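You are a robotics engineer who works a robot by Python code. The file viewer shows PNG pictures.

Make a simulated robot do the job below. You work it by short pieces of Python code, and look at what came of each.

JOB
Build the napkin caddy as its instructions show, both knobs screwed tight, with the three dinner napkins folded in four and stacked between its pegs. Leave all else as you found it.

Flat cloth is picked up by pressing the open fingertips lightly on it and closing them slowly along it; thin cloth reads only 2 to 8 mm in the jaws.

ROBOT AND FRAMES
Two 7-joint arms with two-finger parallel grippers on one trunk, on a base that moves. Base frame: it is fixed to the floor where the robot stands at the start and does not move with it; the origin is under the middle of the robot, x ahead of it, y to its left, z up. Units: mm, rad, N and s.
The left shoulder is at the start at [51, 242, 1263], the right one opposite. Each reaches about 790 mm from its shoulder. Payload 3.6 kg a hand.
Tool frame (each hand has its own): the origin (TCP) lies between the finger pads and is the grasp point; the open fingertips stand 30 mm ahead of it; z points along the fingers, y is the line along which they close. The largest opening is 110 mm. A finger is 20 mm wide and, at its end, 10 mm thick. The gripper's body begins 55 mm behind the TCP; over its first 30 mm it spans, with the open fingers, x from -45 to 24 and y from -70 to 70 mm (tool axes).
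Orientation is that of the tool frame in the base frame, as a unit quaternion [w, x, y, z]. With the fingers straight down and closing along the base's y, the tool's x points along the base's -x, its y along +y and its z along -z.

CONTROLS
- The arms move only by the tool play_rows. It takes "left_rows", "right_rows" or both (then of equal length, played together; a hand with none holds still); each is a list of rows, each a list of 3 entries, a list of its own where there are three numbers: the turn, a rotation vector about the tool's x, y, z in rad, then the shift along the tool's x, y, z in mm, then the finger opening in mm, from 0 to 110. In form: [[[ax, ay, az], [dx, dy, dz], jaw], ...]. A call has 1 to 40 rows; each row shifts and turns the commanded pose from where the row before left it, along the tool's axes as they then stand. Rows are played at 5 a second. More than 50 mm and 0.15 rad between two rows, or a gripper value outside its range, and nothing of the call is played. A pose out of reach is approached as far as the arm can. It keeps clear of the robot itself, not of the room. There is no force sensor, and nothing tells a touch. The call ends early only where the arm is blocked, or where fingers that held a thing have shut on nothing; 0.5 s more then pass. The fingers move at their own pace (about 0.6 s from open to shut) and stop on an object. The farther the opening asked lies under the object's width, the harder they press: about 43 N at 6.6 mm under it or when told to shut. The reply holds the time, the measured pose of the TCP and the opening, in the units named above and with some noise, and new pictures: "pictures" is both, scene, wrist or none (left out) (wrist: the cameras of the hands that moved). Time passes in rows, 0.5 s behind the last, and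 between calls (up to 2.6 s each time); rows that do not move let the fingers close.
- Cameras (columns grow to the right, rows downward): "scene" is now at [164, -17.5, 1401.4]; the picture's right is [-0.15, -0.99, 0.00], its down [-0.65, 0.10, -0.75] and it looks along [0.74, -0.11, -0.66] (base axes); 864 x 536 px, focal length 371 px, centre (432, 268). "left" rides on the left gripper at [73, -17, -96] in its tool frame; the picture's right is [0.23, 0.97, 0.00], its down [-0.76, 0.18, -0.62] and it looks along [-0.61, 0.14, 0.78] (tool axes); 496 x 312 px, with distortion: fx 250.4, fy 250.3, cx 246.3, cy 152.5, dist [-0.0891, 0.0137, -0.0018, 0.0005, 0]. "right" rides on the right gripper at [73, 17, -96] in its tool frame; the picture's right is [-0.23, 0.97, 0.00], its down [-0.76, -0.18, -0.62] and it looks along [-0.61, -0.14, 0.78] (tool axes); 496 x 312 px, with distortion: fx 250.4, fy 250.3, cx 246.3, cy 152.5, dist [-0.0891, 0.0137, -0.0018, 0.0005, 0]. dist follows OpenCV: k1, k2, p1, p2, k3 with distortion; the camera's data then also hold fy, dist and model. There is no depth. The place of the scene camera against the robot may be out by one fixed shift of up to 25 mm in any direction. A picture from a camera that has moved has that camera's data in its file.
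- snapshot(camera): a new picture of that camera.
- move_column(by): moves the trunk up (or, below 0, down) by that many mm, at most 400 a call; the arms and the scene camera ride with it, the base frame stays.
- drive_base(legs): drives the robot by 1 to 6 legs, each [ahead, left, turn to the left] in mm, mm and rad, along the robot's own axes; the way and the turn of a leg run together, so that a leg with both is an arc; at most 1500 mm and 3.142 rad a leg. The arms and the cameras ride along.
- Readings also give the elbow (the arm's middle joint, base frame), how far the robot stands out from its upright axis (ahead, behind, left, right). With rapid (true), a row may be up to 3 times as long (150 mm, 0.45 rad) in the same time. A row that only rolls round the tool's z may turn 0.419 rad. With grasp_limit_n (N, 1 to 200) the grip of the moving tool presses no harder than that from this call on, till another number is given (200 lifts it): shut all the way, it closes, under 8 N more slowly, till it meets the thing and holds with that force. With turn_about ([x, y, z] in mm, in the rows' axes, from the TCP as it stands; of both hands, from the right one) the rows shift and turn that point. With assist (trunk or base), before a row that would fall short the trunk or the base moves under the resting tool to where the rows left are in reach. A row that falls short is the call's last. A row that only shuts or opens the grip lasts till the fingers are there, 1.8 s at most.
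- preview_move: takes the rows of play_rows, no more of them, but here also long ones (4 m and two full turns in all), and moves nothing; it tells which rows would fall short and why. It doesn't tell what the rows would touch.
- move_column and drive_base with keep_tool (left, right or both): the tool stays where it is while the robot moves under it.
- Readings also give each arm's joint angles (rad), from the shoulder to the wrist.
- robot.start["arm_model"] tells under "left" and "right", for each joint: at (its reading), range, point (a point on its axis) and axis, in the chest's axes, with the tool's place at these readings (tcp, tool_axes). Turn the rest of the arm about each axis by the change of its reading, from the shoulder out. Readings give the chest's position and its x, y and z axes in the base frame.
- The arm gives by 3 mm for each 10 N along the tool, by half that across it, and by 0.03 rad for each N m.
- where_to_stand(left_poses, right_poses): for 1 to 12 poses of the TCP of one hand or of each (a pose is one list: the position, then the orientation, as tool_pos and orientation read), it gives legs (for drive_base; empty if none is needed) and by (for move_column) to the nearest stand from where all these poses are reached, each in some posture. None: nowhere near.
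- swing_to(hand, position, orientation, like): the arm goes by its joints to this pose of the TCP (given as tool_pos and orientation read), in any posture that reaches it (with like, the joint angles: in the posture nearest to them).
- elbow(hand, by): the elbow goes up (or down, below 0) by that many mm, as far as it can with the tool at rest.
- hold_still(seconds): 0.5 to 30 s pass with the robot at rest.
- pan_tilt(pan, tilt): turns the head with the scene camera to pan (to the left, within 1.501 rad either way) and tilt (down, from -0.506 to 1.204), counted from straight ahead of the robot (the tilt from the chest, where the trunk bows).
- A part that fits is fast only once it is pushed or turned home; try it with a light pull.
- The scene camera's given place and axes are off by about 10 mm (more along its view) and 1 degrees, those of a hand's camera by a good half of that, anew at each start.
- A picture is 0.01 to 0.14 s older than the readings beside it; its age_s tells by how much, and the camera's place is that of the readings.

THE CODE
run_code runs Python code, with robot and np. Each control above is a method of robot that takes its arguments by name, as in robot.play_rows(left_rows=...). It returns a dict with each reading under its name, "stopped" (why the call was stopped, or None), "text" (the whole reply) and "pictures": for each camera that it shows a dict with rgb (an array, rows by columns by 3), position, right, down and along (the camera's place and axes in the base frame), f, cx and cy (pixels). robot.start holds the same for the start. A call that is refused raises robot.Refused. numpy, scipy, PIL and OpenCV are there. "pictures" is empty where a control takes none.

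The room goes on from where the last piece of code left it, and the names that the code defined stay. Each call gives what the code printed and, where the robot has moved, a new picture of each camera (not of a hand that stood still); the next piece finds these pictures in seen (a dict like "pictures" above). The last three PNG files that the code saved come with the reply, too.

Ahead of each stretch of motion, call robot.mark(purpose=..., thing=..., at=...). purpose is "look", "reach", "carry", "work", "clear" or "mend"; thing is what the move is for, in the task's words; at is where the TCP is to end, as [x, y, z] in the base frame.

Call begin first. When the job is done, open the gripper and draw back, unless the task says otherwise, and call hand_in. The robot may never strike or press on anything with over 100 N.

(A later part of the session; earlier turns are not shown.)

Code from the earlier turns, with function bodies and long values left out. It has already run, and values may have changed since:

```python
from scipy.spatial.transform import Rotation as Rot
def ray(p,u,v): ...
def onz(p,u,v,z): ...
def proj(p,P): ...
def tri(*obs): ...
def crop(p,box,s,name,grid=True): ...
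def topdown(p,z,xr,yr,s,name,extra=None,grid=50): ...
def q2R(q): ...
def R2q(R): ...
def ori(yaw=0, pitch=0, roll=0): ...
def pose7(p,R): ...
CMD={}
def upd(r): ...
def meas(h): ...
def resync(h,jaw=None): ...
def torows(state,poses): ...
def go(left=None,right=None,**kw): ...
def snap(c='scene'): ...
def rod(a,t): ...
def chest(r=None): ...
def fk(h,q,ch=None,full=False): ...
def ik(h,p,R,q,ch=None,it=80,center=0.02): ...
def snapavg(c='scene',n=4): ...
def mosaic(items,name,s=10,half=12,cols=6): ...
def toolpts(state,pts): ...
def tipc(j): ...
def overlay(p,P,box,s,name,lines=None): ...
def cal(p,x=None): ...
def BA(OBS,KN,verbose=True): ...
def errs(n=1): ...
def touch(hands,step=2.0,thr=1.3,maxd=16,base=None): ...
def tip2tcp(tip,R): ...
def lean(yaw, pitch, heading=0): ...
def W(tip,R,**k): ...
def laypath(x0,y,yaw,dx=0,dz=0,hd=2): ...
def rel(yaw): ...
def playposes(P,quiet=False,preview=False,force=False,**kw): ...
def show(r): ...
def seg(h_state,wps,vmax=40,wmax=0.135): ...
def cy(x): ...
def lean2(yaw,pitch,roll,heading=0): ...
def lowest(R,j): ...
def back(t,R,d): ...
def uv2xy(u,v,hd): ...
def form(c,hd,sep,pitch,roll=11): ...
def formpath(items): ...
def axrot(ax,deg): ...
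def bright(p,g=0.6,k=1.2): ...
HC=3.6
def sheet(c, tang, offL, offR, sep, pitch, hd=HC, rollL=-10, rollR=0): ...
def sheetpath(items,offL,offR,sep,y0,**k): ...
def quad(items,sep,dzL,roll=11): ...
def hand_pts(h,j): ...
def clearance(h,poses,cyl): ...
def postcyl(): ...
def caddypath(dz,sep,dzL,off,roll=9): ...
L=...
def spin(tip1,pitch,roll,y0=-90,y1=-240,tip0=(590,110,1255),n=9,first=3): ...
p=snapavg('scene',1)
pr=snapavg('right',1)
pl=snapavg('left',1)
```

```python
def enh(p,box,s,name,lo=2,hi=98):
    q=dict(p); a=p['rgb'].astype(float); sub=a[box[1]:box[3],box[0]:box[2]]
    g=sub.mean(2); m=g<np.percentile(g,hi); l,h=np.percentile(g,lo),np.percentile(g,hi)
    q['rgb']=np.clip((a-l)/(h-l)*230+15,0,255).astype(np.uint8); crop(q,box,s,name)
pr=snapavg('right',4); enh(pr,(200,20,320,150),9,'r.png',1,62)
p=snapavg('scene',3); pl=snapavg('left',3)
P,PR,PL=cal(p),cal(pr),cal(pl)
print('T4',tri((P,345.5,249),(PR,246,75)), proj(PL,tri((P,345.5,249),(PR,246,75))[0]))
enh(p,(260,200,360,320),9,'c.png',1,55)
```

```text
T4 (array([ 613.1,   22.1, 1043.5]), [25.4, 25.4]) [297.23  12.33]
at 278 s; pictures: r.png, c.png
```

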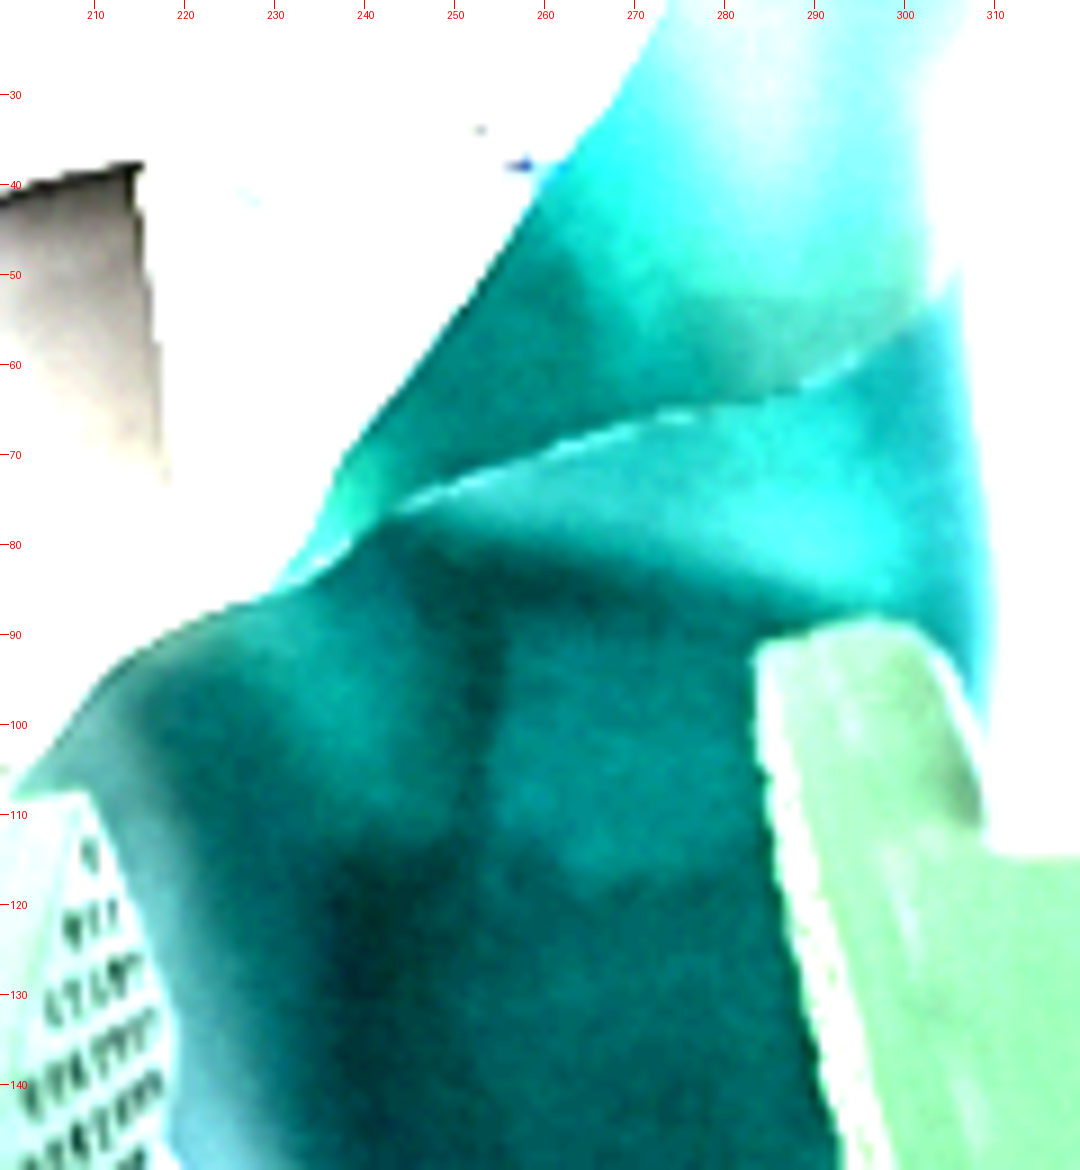

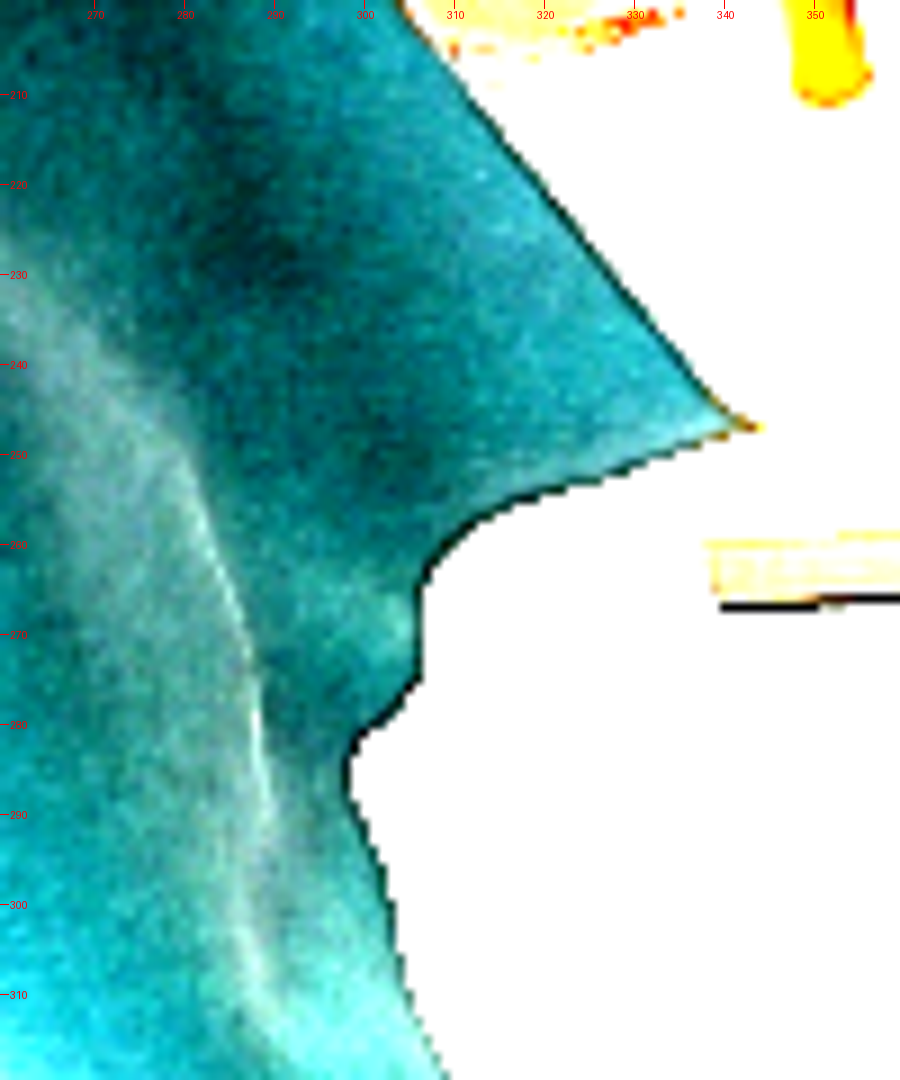

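```python
for z in range(1020,1110,10):
    X=onz(P,344,247.3,z); print(z,X.round(0),proj(PR,X).round(0),proj(PL,X).round(0),round(np.linalg.norm(X-[600,100,1250])))
print(tri((P,306,275),(PR,244,77)))
```

```text
1020 [ 669.   32. 1020.] [161.  84.] [259. -14.] 250
1030 [ 661.   29. 1030.] [173.  94.] [265. -12.] 239
1040 [ 652.   27. 1040.] [184. 104.] [272.  -9.] 228
1050 [ 643.   24. 1050.] [196. 113.] [279.  -7.] 218
1060 [ 635.   21. 1060.] [208. 123.] [287.  -4.] 209
1070 [ 626.   18. 1070.] [220. 133.] [295.  -0.] 200
1080 [ 617.   15. 1080.] [231. 143.] [303.   3.] 191
1090 [ 609.   12. 1090.] [243. 153.] [312.   6.] 183
1100 [ 600.    9. 1100.] [255. 163.] [322.  10.] 176
(array([ 605.1,   65.4, 1037. ]), [6.8, 6.8])
at 278 s; pictures: none, as the robot has not moved
```

```python
robot.mark(purpose='reach',thing='teal napkin second corner',at=[641,22,1075])
RG=lean2(90,0,75,20)
r=go(right=[W([625,-30,1060],lean2(90,0,75,10),n=2),W([652,4,1076],RG,j=42,n=3)])
p=snapavg('scene',2); crop(bright(p,0.6,1.1),(240,160,440,320),6,'c.png')
pr=snapavg('right',2); crop(bright(pr,0.5,1.1),(130,0,380,210),4.5,'r.png')
pl=snapavg('left',1)
```

```text
left [ 595.4  101.5 1280.5] open 2.1 err [ 0.6 -1.1  1.1] ang 0.003 q [1.969, 0.766, -1.22, 2.03, 2.749, -2.327, -1.972] elb [495.8, 373.0, 1346.9]
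right [ 660.4  -22.3 1085.8] open 40.7 err [-1.5  0.9  2. ] ang 0.008 q [1.112, 0.374, -1.122, 1.403, 2.608, -1.318, -0.927] elb [518.2, -397.0, 1118.0]
t 279.8 stopped None
at 282 s; pictures: scene, right, c.png, r.png
```

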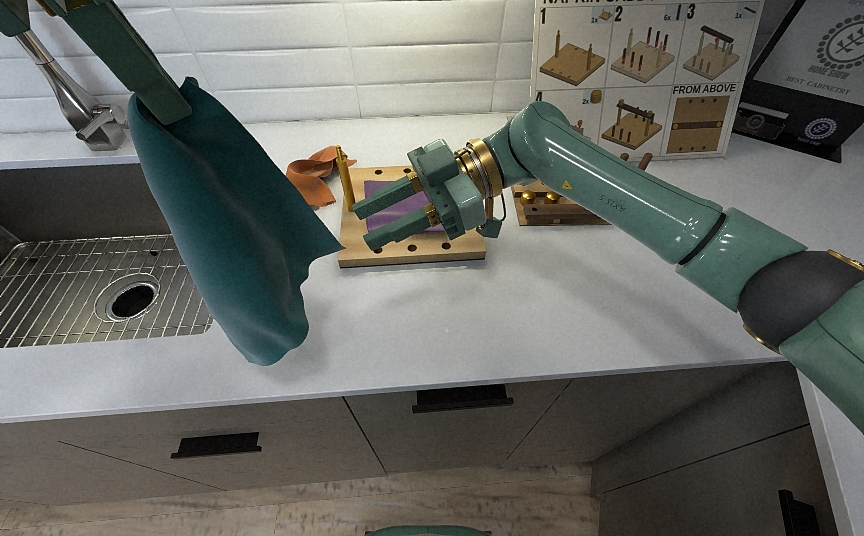

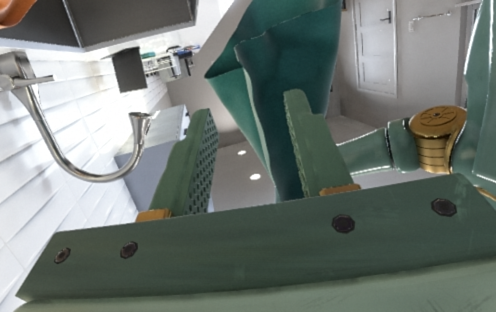

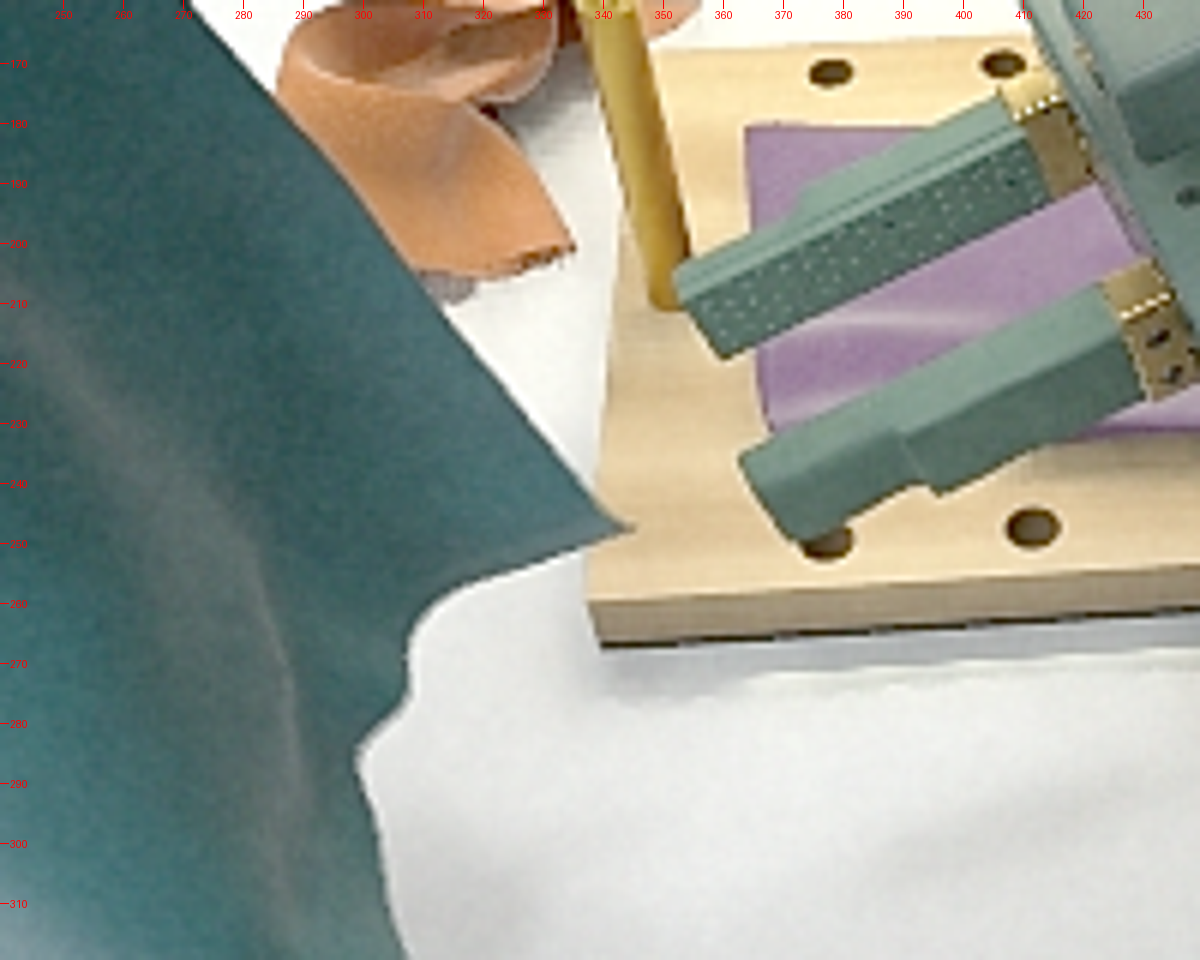

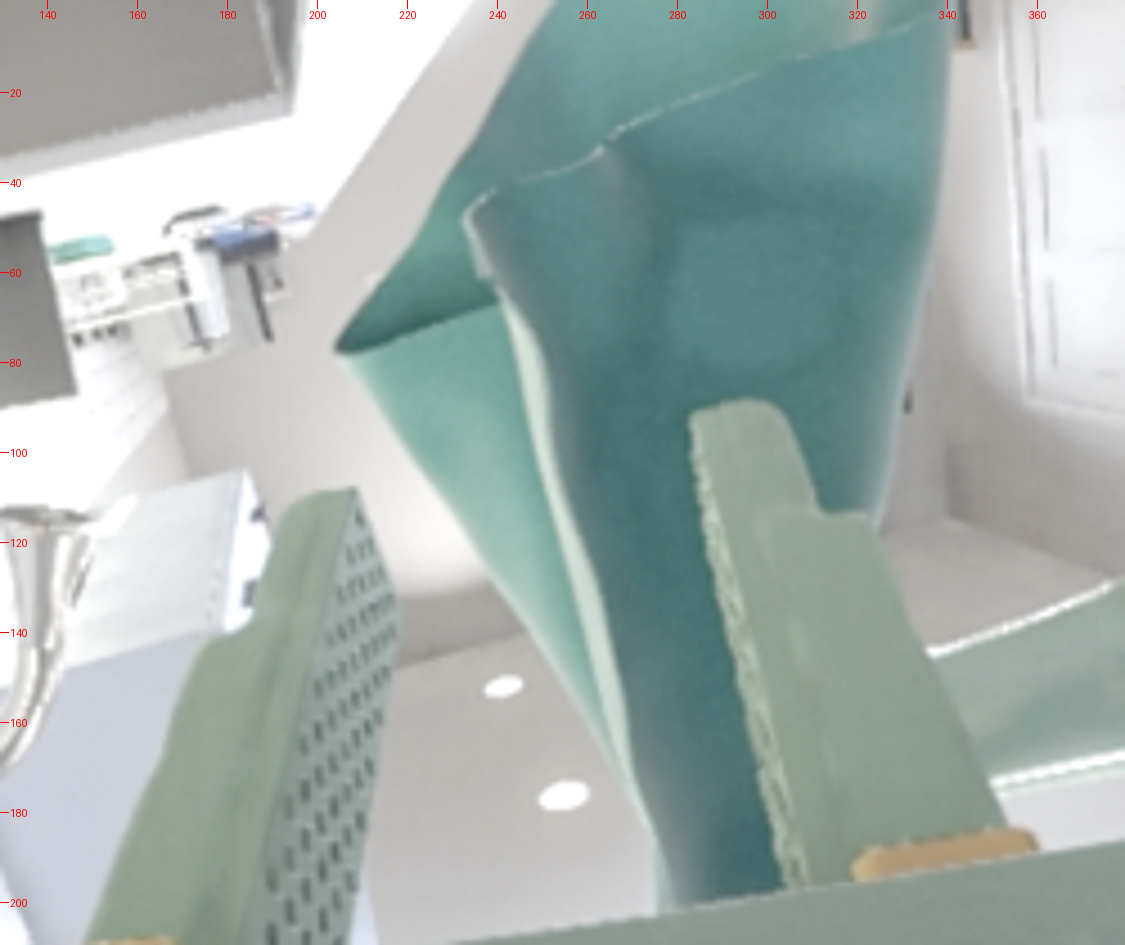

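```python
P,PR,PL=cal(p),cal(pr),cal(pl)
for z in range(1030,1070,5):
    X=onz(P,345,247.3,z); print(z,X.round(0),proj(PR,X).round(0),proj(PL,X).round(0))
print('edge')
for z in range(1050,1100,8):
    X=onz(P,328,228,z); print(z,X.round(0),proj(PR,X).round(0),proj(PL,X).round(0))
print('lower edge')
for z in range(1020,1070,8):
    X=onz(P,315,258,z); print(z,X.round(0),proj(PR,X).round(0),proj(PL,X).round(0))
overlay(bright(P),toolpts(meas('right'),tipc(40.7)),(320,180,440,280),8,'c.png')
```

```text
1030 [ 661.   28. 1030.] [203.  34.] [266. -13.]
1035 [ 657.   27. 1035.] [213.  41.] [269. -12.]
1040 [ 652.   25. 1040.] [223.  48.] [273. -10.]
1045 [ 648.   24. 1045.] [232.  54.] [276.  -9.]
1050 [ 644.   23. 1050.] [242.  61.] [280.  -8.]
1055 [ 639.   21. 1055.] [251.  68.] [284.  -6.]
1060 [ 635.   20. 1060.] [260.  75.] [287.  -5.]
1065 [ 631.   18. 1065.] [269.  81.] [291.  -3.]
edge
1050 [ 675.   47. 1050.] [187.  74.] [245. -11.]
1058 [ 668.   44. 1058.] [202.  83.] [252.  -9.]
1066 [ 660.   41. 1066.] [217.  92.] [258.  -7.]
1074 [ 652.   38. 1074.] [232. 101.] [265.  -4.]
1082 [ 645.   36. 1082.] [246. 110.] [272.  -2.]
1090 [ 637.   33. 1090.] [260. 118.] [279.   1.]
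1098 [ 629.   30. 1098.] [274. 127.] [287.   4.]
lower edge
1020 [ 653.   67. 1020.] [204.  23.] [249.  17.]
1028 [ 646.   64. 1028.] [217.  32.] [254.  19.]
1036 [ 640.   61. 1036.] [229.  41.] [260.  20.]
1044 [ 633.   57. 1044.] [241.  50.] [265.  22.]
1052 [ 627.   54. 1052.] [253.  59.] [271.  25.]
1060 [ 620.   51. 1060.] [265.  68.] [277.  27.]
1068 [ 613.   48. 1068.] [277.  77.] [283.  29.]
at 282 s; pictures: c.png
```

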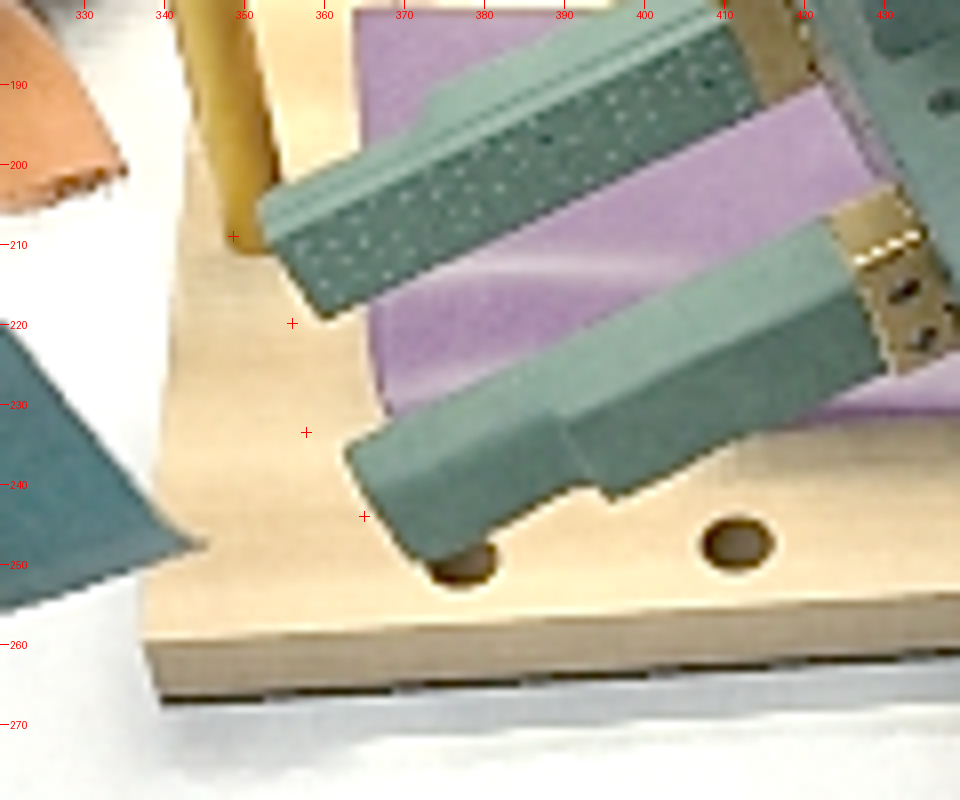

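```python
robot.mark(purpose='reach',thing='teal napkin second corner',at=[648,25,1069])
RG=lean2(90,0,75,15)
r=go(right=[W([647,28,1067],RG,n=2),W([640.5,53,1061],RG,n=2),dict(n=1),dict(j=8,n=3),dict(j=0,n=1)])
p=snapavg('scene',1); crop(bright(p,0.6,1.1),(240,160,440,320),6,'c.png')
```

```text
left [ 595.3  101.5 1280.5] open 2.1 err [ 0.5 -1.1  1.1] ang 0.003 q [1.969, 0.766, -1.22, 2.03, 2.749, -2.327, -1.972] elb [495.8, 373.0, 1346.9]
right [ 646.8   25.6 1070.1] open 1.8 err [-1.2  0.6  1.3] ang 0.010 q [1.061, 0.311, -1.152, 1.471, 2.4, -1.084, -0.901] elb [513.9, -378.2, 1101.0]
t 284.3 stopped None
at 285 s; pictures: scene, right, c.png
```

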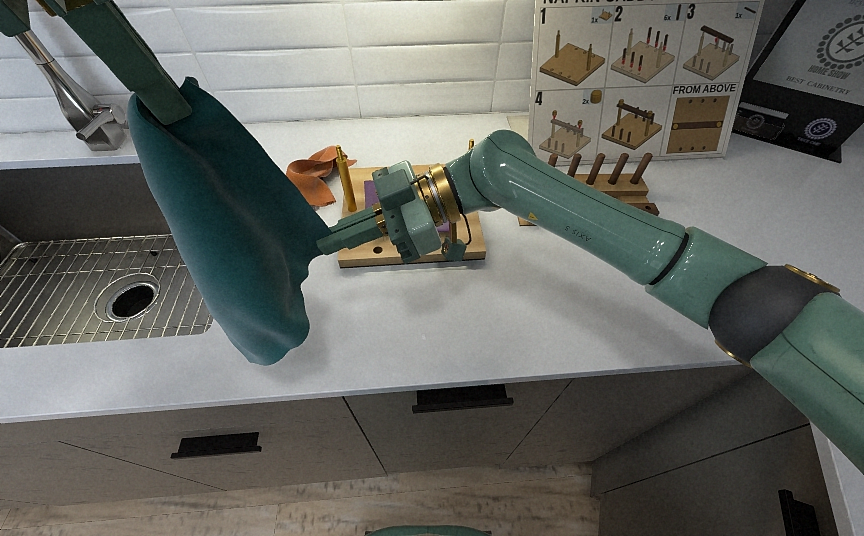

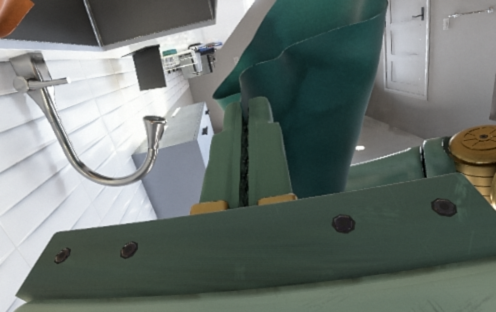

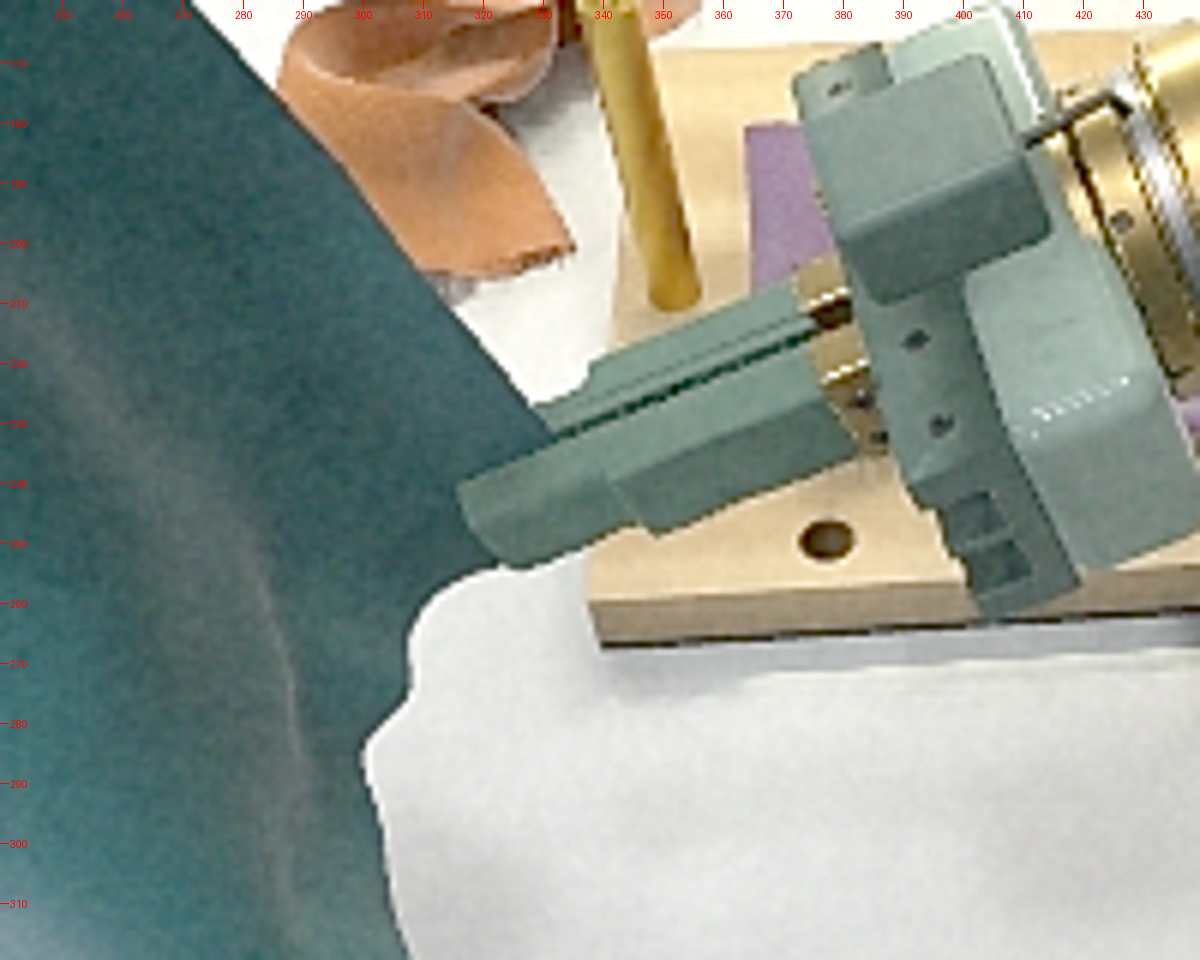

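```python
robot.mark(purpose='work',thing='teal napkin (spread it)',at=[572,-140,1215])
from scipy.spatial.transform import Slerp
RL0=CMD['left'][1]; RR0=CMD['right'][1]
RL1=lean2(-180,0,0,HC); RR1=lean2(90,0,0,HC)
tL0=np.array([600,100,1250.]); tL1=np.array([560,60,1190.])
d0=np.array([40.5,-47,-189.]); d1=np.r_[uv2xy(0,-198,HC),0]
L=[];Rr=[]
N=12
for i in range(1,N+1):
    t=i/N; s=0.5-0.5*np.cos(np.pi*t); s=0.5*s+0.5*t
    tl=tL0+(tL1-tL0)*s; d=d0*(1-s)+d1*s; d=d/np.linalg.norm(d)*(197-8*np.sin(np.pi*s))
    L.append(W(tl,Slerp([0,1],Rot.concatenate([RL0,RL1]))(s),n=1)); Rr.append(W(tl+d,Slerp([0,1],Rot.concatenate([RR0,RR1]))(s),n=1))
print(len(seg(CMD['left'],L)),len(seg(CMD['right'],Rr)))
go(left=L,right=Rr,preview=True)
```

```text
12 12
every row is in reach
at 285 s; pictures: scene
```

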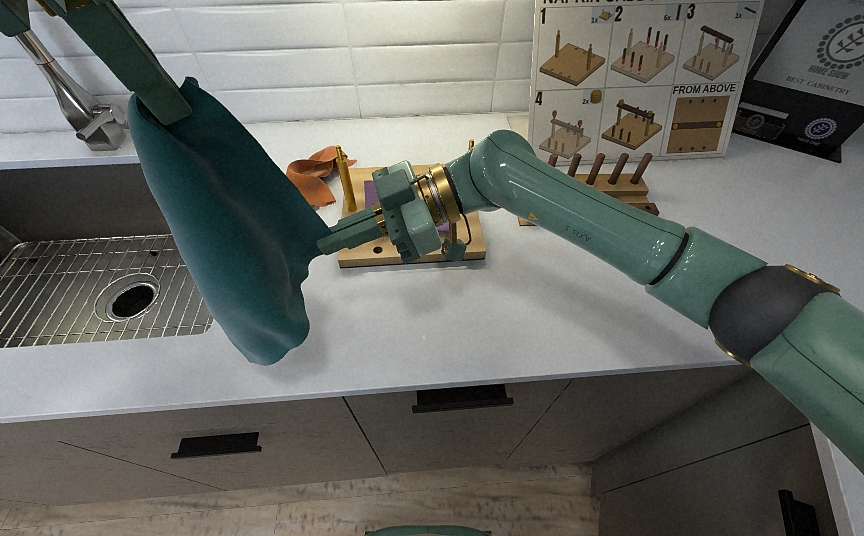

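```python
r=go(left=L,right=Rr)
p=snapavg('scene',1); crop(bright(p,0.6,1.1),(160,100,640,440),2.8,'c.png')
```

```text
left [ 560.6   59.1 1221.3] open 2.1 err [ 0.6 -0.9  1.3] ang 0.008 q [2.138, 0.654, -1.592, 2.089, 2.683, -1.97, -0.979] elb [502.1, 342.0, 1385.0]
right [ 571.5 -135.8 1221.1] open 1.8 err [-0.9  0.8  1.1] ang 0.008 q [2.208, 0.449, -1.689, 1.946, 2.653, -1.84, 0.384] elb [507.0, -417.0, 1413.9]
t 287.4 stopped None
at 288 s; pictures: scene, right, left, c.png
```

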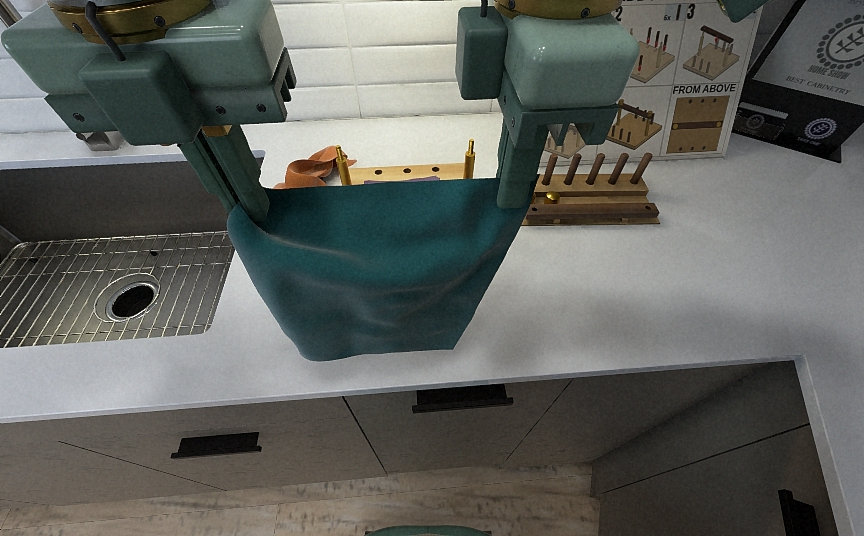

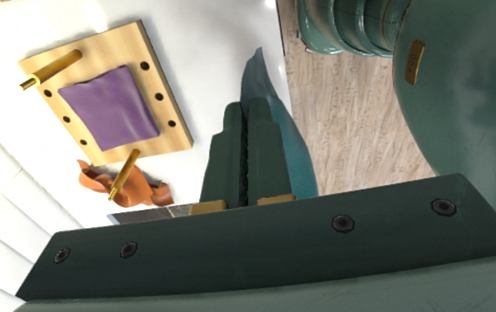

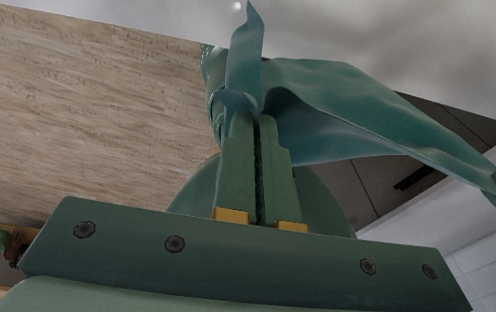

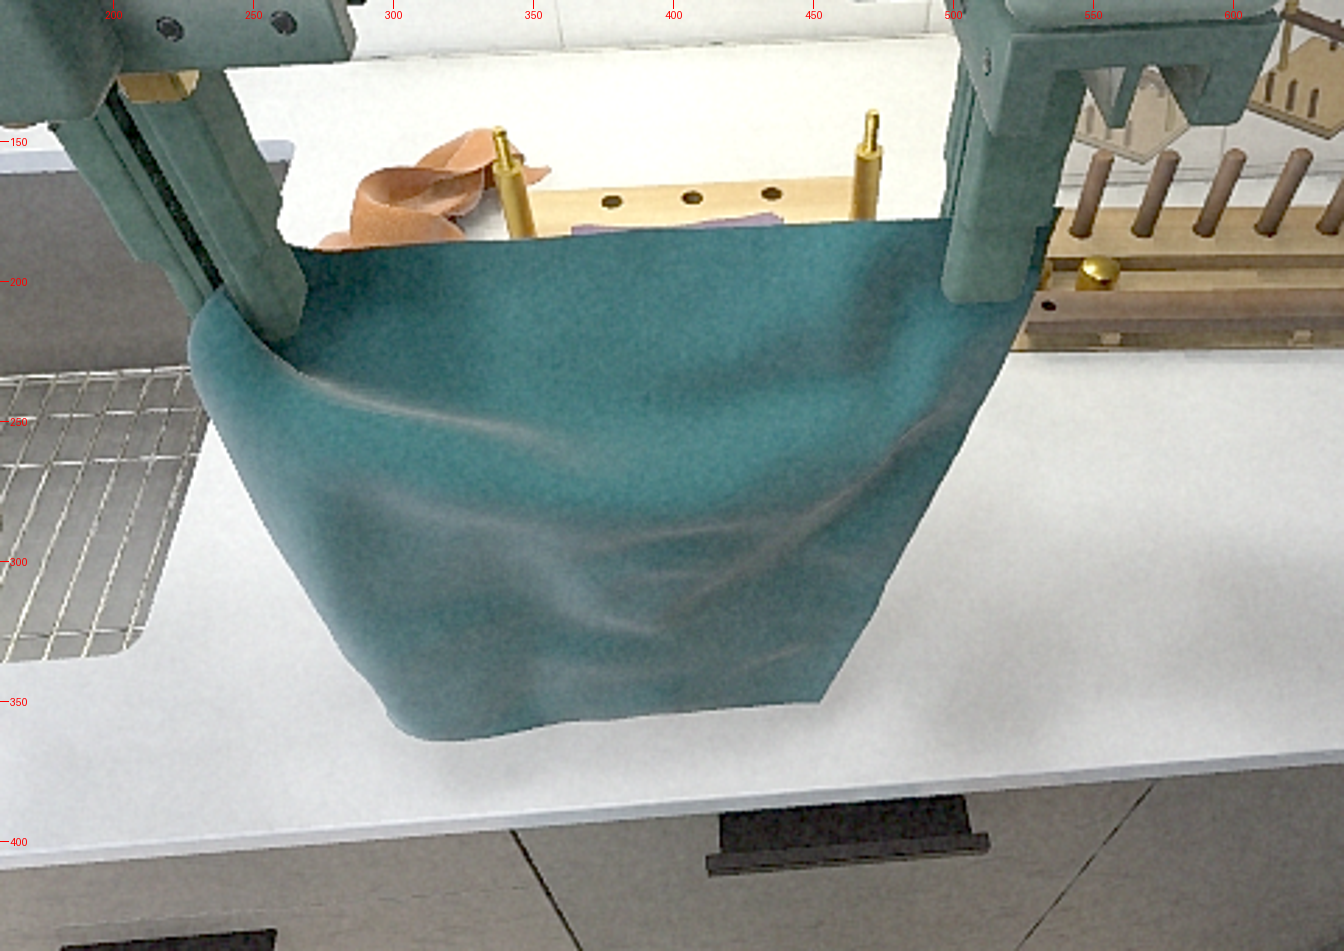

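```python
pl=snapavg('left',2); crop(bright(pl,0.5,1.2),(170,0,496,220),4,'l.png')
p=snapavg('scene',2); pr=snapavg('right',1)
P,PR,PL=cal(p),cal(pr),cal(pl)
for z in range(920,1000,15): print(z,onz(PL,249,0,z).round(0),proj(P,onz(PL,249,0,z)).round(0))
print(tri((P,452.5,350),(PR,260,47)))
```

```text
920 [592.  69. 920.] [324. 338.]
935 [594.  70. 935.] [321. 332.]
950 [595.  70. 950.] [318. 326.]
965 [597.  71. 965.] [315. 319.]
980 [599.  72. 980.] [312. 312.]
995 [600.  72. 995.] [308. 304.]
(array([ 560.3, -102.6,  946.1]), [1.6, 1.6])
at 290 s; pictures: l.png
```

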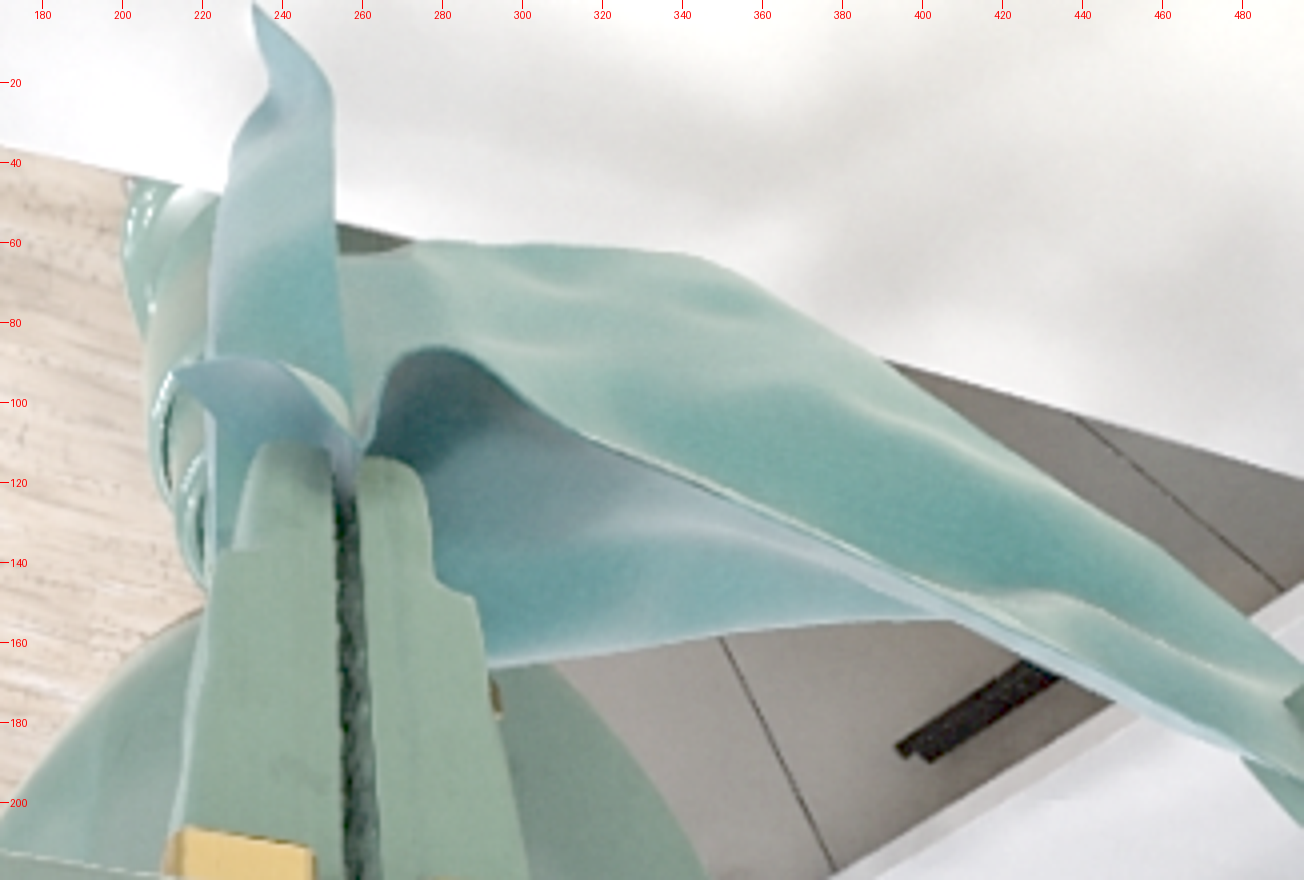

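```python
def sh2(items):
    L=[];R_=[]
    for x,y,z,sep,yawL,ptL,ptR,n in items:
        v=np.r_[uv2xy(0,1,HC),0]; c=np.array([x,y,z],float)
        L.append(W(c+v*sep/2,lean2(yawL,ptL,0,HC),n=n)); R_.append(W(c-v*sep/2,lean2(90,ptR,0,HC),n=n))
    return dict(left=L,right=R_)
robot.mark(purpose='work',thing='teal napkin (lay it flat)',at=[505,0,1210])
PP=sh2([(535,-15,1188,196,-150,0,0,4),(508,0,1180,194,-120,0,0,4)])
r=go(**PP)
r=upd(robot.hold_still(seconds=0.8))
p=snapavg('scene',1); crop(bright(p,0.6,1.1),(80,150,600,500),2.6,'c.png')
pl=snapavg('left',2); crop(bright(pl,0.5,1.2),(120,0,446,220),4,'l.png')
```

```text
left [ 503.    95.7 1210.9] open 2.1 err [ 1.1 -1.1  0.9] ang 0.002 q [2.423, 0.794, -1.831, 2.344, 2.69, -1.728, -0.047] elb [444.0, 379.0, 1422.9]
right [ 512.5  -95.8 1211. ] open 1.8 err [-1.6  1.   1. ] ang 0.007 q [2.262, 0.333, -1.667, 2.068, 2.637, -1.693, 0.525] elb [507.1, -383.1, 1433.0]
t 292.1 stopped None
at 295 s; pictures: scene, right, left, c.png, l.png
```

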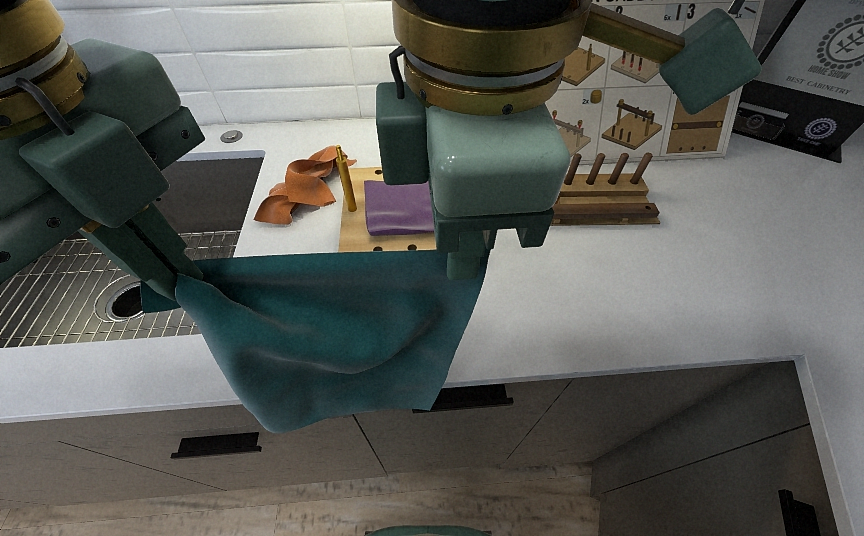

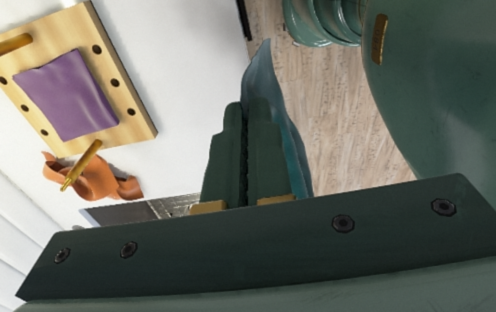

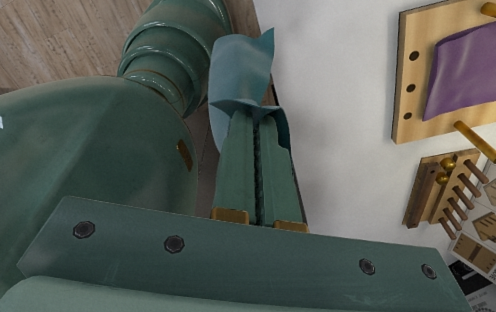

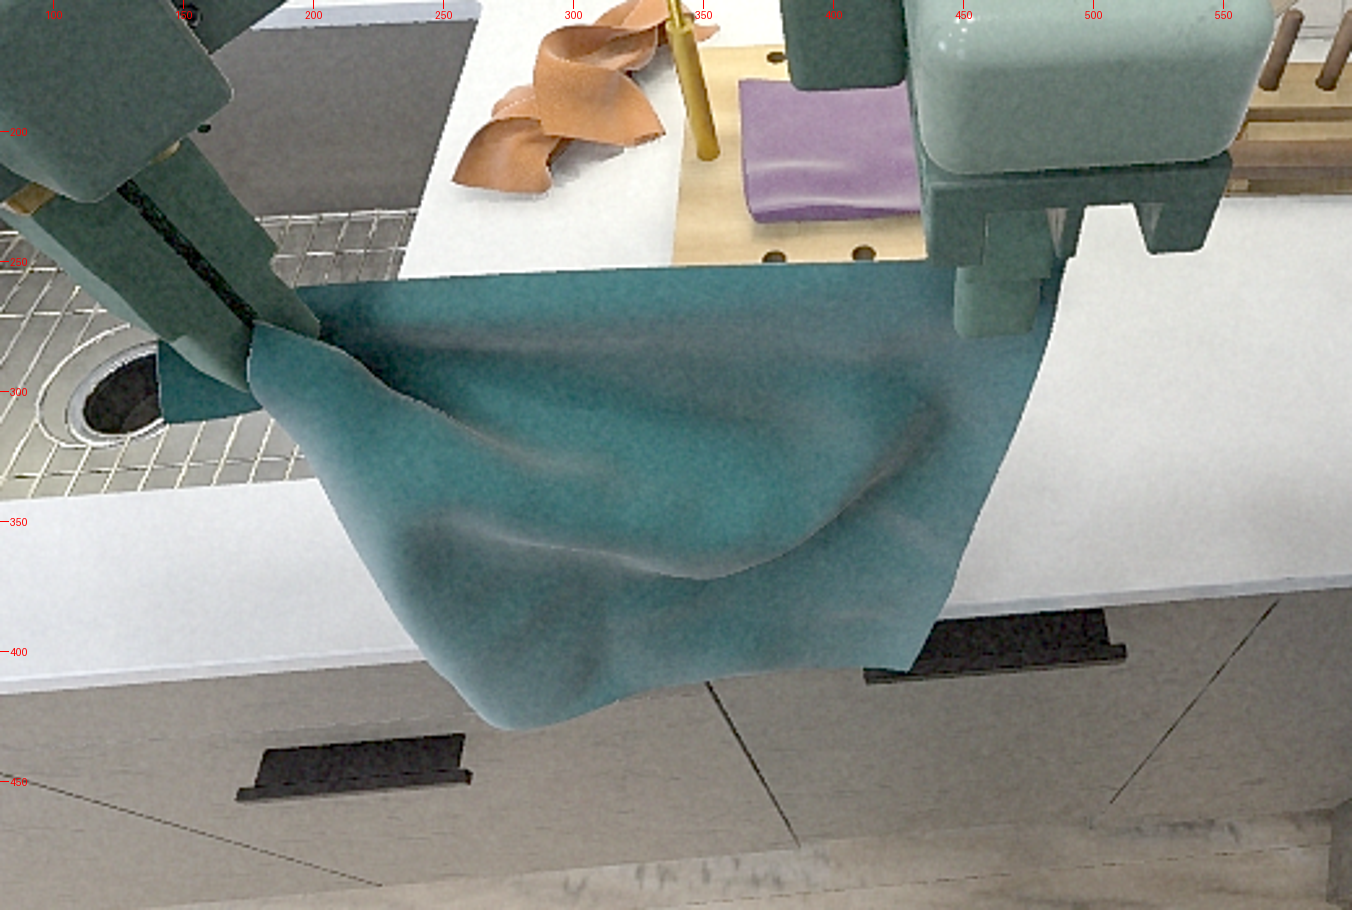

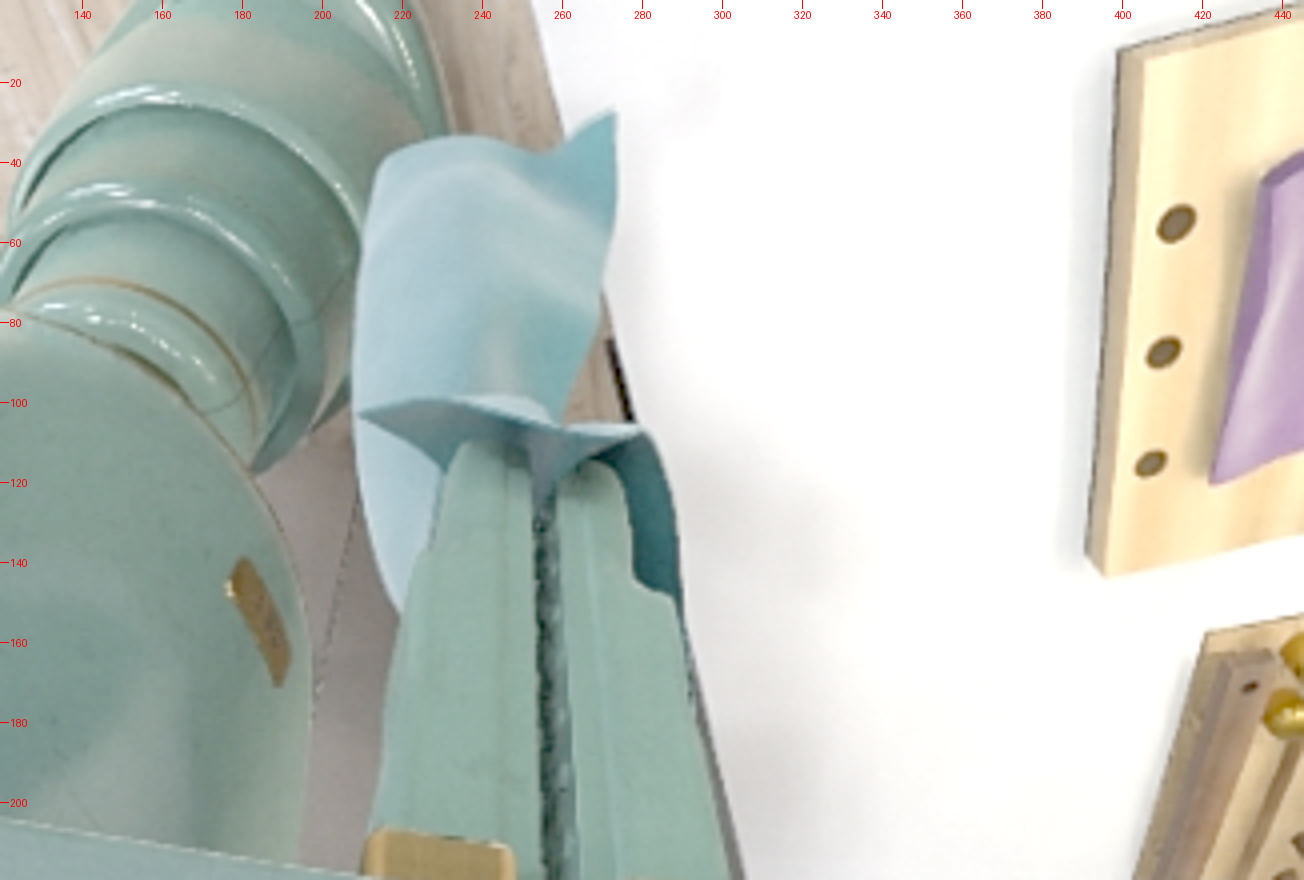

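```python
P,PL=cal(p),cal(pl)
for z in (930,950,970): print(z,onz(PL,273,27,z).round(0),onz(PL,257,37,z).round(0),onz(PL,215,40,z).round(0))
print(tri((P,280,430),(PL,215,40)))
PP=sh2([(487,5,1172,194,-115,0,0,1),(487,5,1115,194,-115,0,0,3),(520,-5,1112,194,-118,0,0,2),(570,-20,1105,195,-125,0,-3,2),(630,-35,1085,197,-140,0,-7,3),(688,-45,1048,199,-160,0,-12,3),(728,-50,995,201,-176,0,-16,3)])
go(**PP,preview=True)
```

```text
930 [534.  91. 930.] [510.  83. 930.] [451.  93. 930.]
950 [533.  95. 950.] [510.  88. 950.] [454.  97. 950.]
970 [533. 100. 970.] [511.  93. 970.] [458. 101. 970.]
(array([460.5,  93.8, 953.4]), [6.8, 6.8])
every row is in reach
at 295 s; pictures: scene
```

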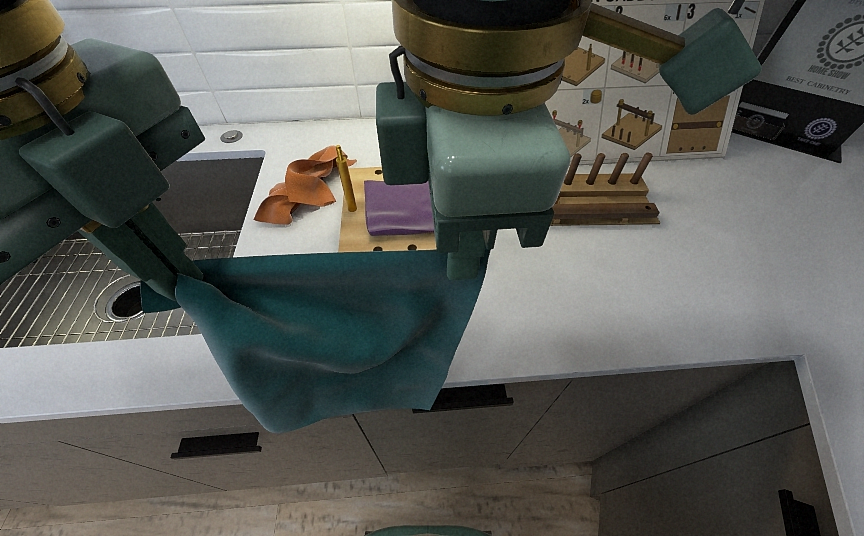

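```python
PP=sh2([(507,2,1130,194,-118,0,0,3),(510,-55,1122,194,-118,0,0,4),(545,-80,1114,194,-120,0,0,3)])
r=go(**PP)
p=snapavg('scene',1); crop(bright(p,0.6,1.1),(160,180,680,500),2.6,'c.png')
pl=snapavg('left',2); crop(bright(pl,0.5,1.2),(120,0,446,220),4,'l.png')
```

```text
left [ 539.6   15.9 1144.7] open 2.1 err [ 0.7 -0.9  0.7] ang 0.004 q [2.201, 0.487, -1.862, 2.19, 2.403, -1.532, 0.009] elb [516.9, 296.9, 1404.0]
right [ 551.  -176.4 1145.2] open 1.8 err [-0.1  0.4  1.2] ang 0.006 q [2.1, 0.597, -1.78, 2.189, 2.403, -1.684, 0.386] elb [504.8, -459.1, 1374.0]
t 297.9 stopped None
at 300 s; pictures: scene, right, left, c.png, l.png
```

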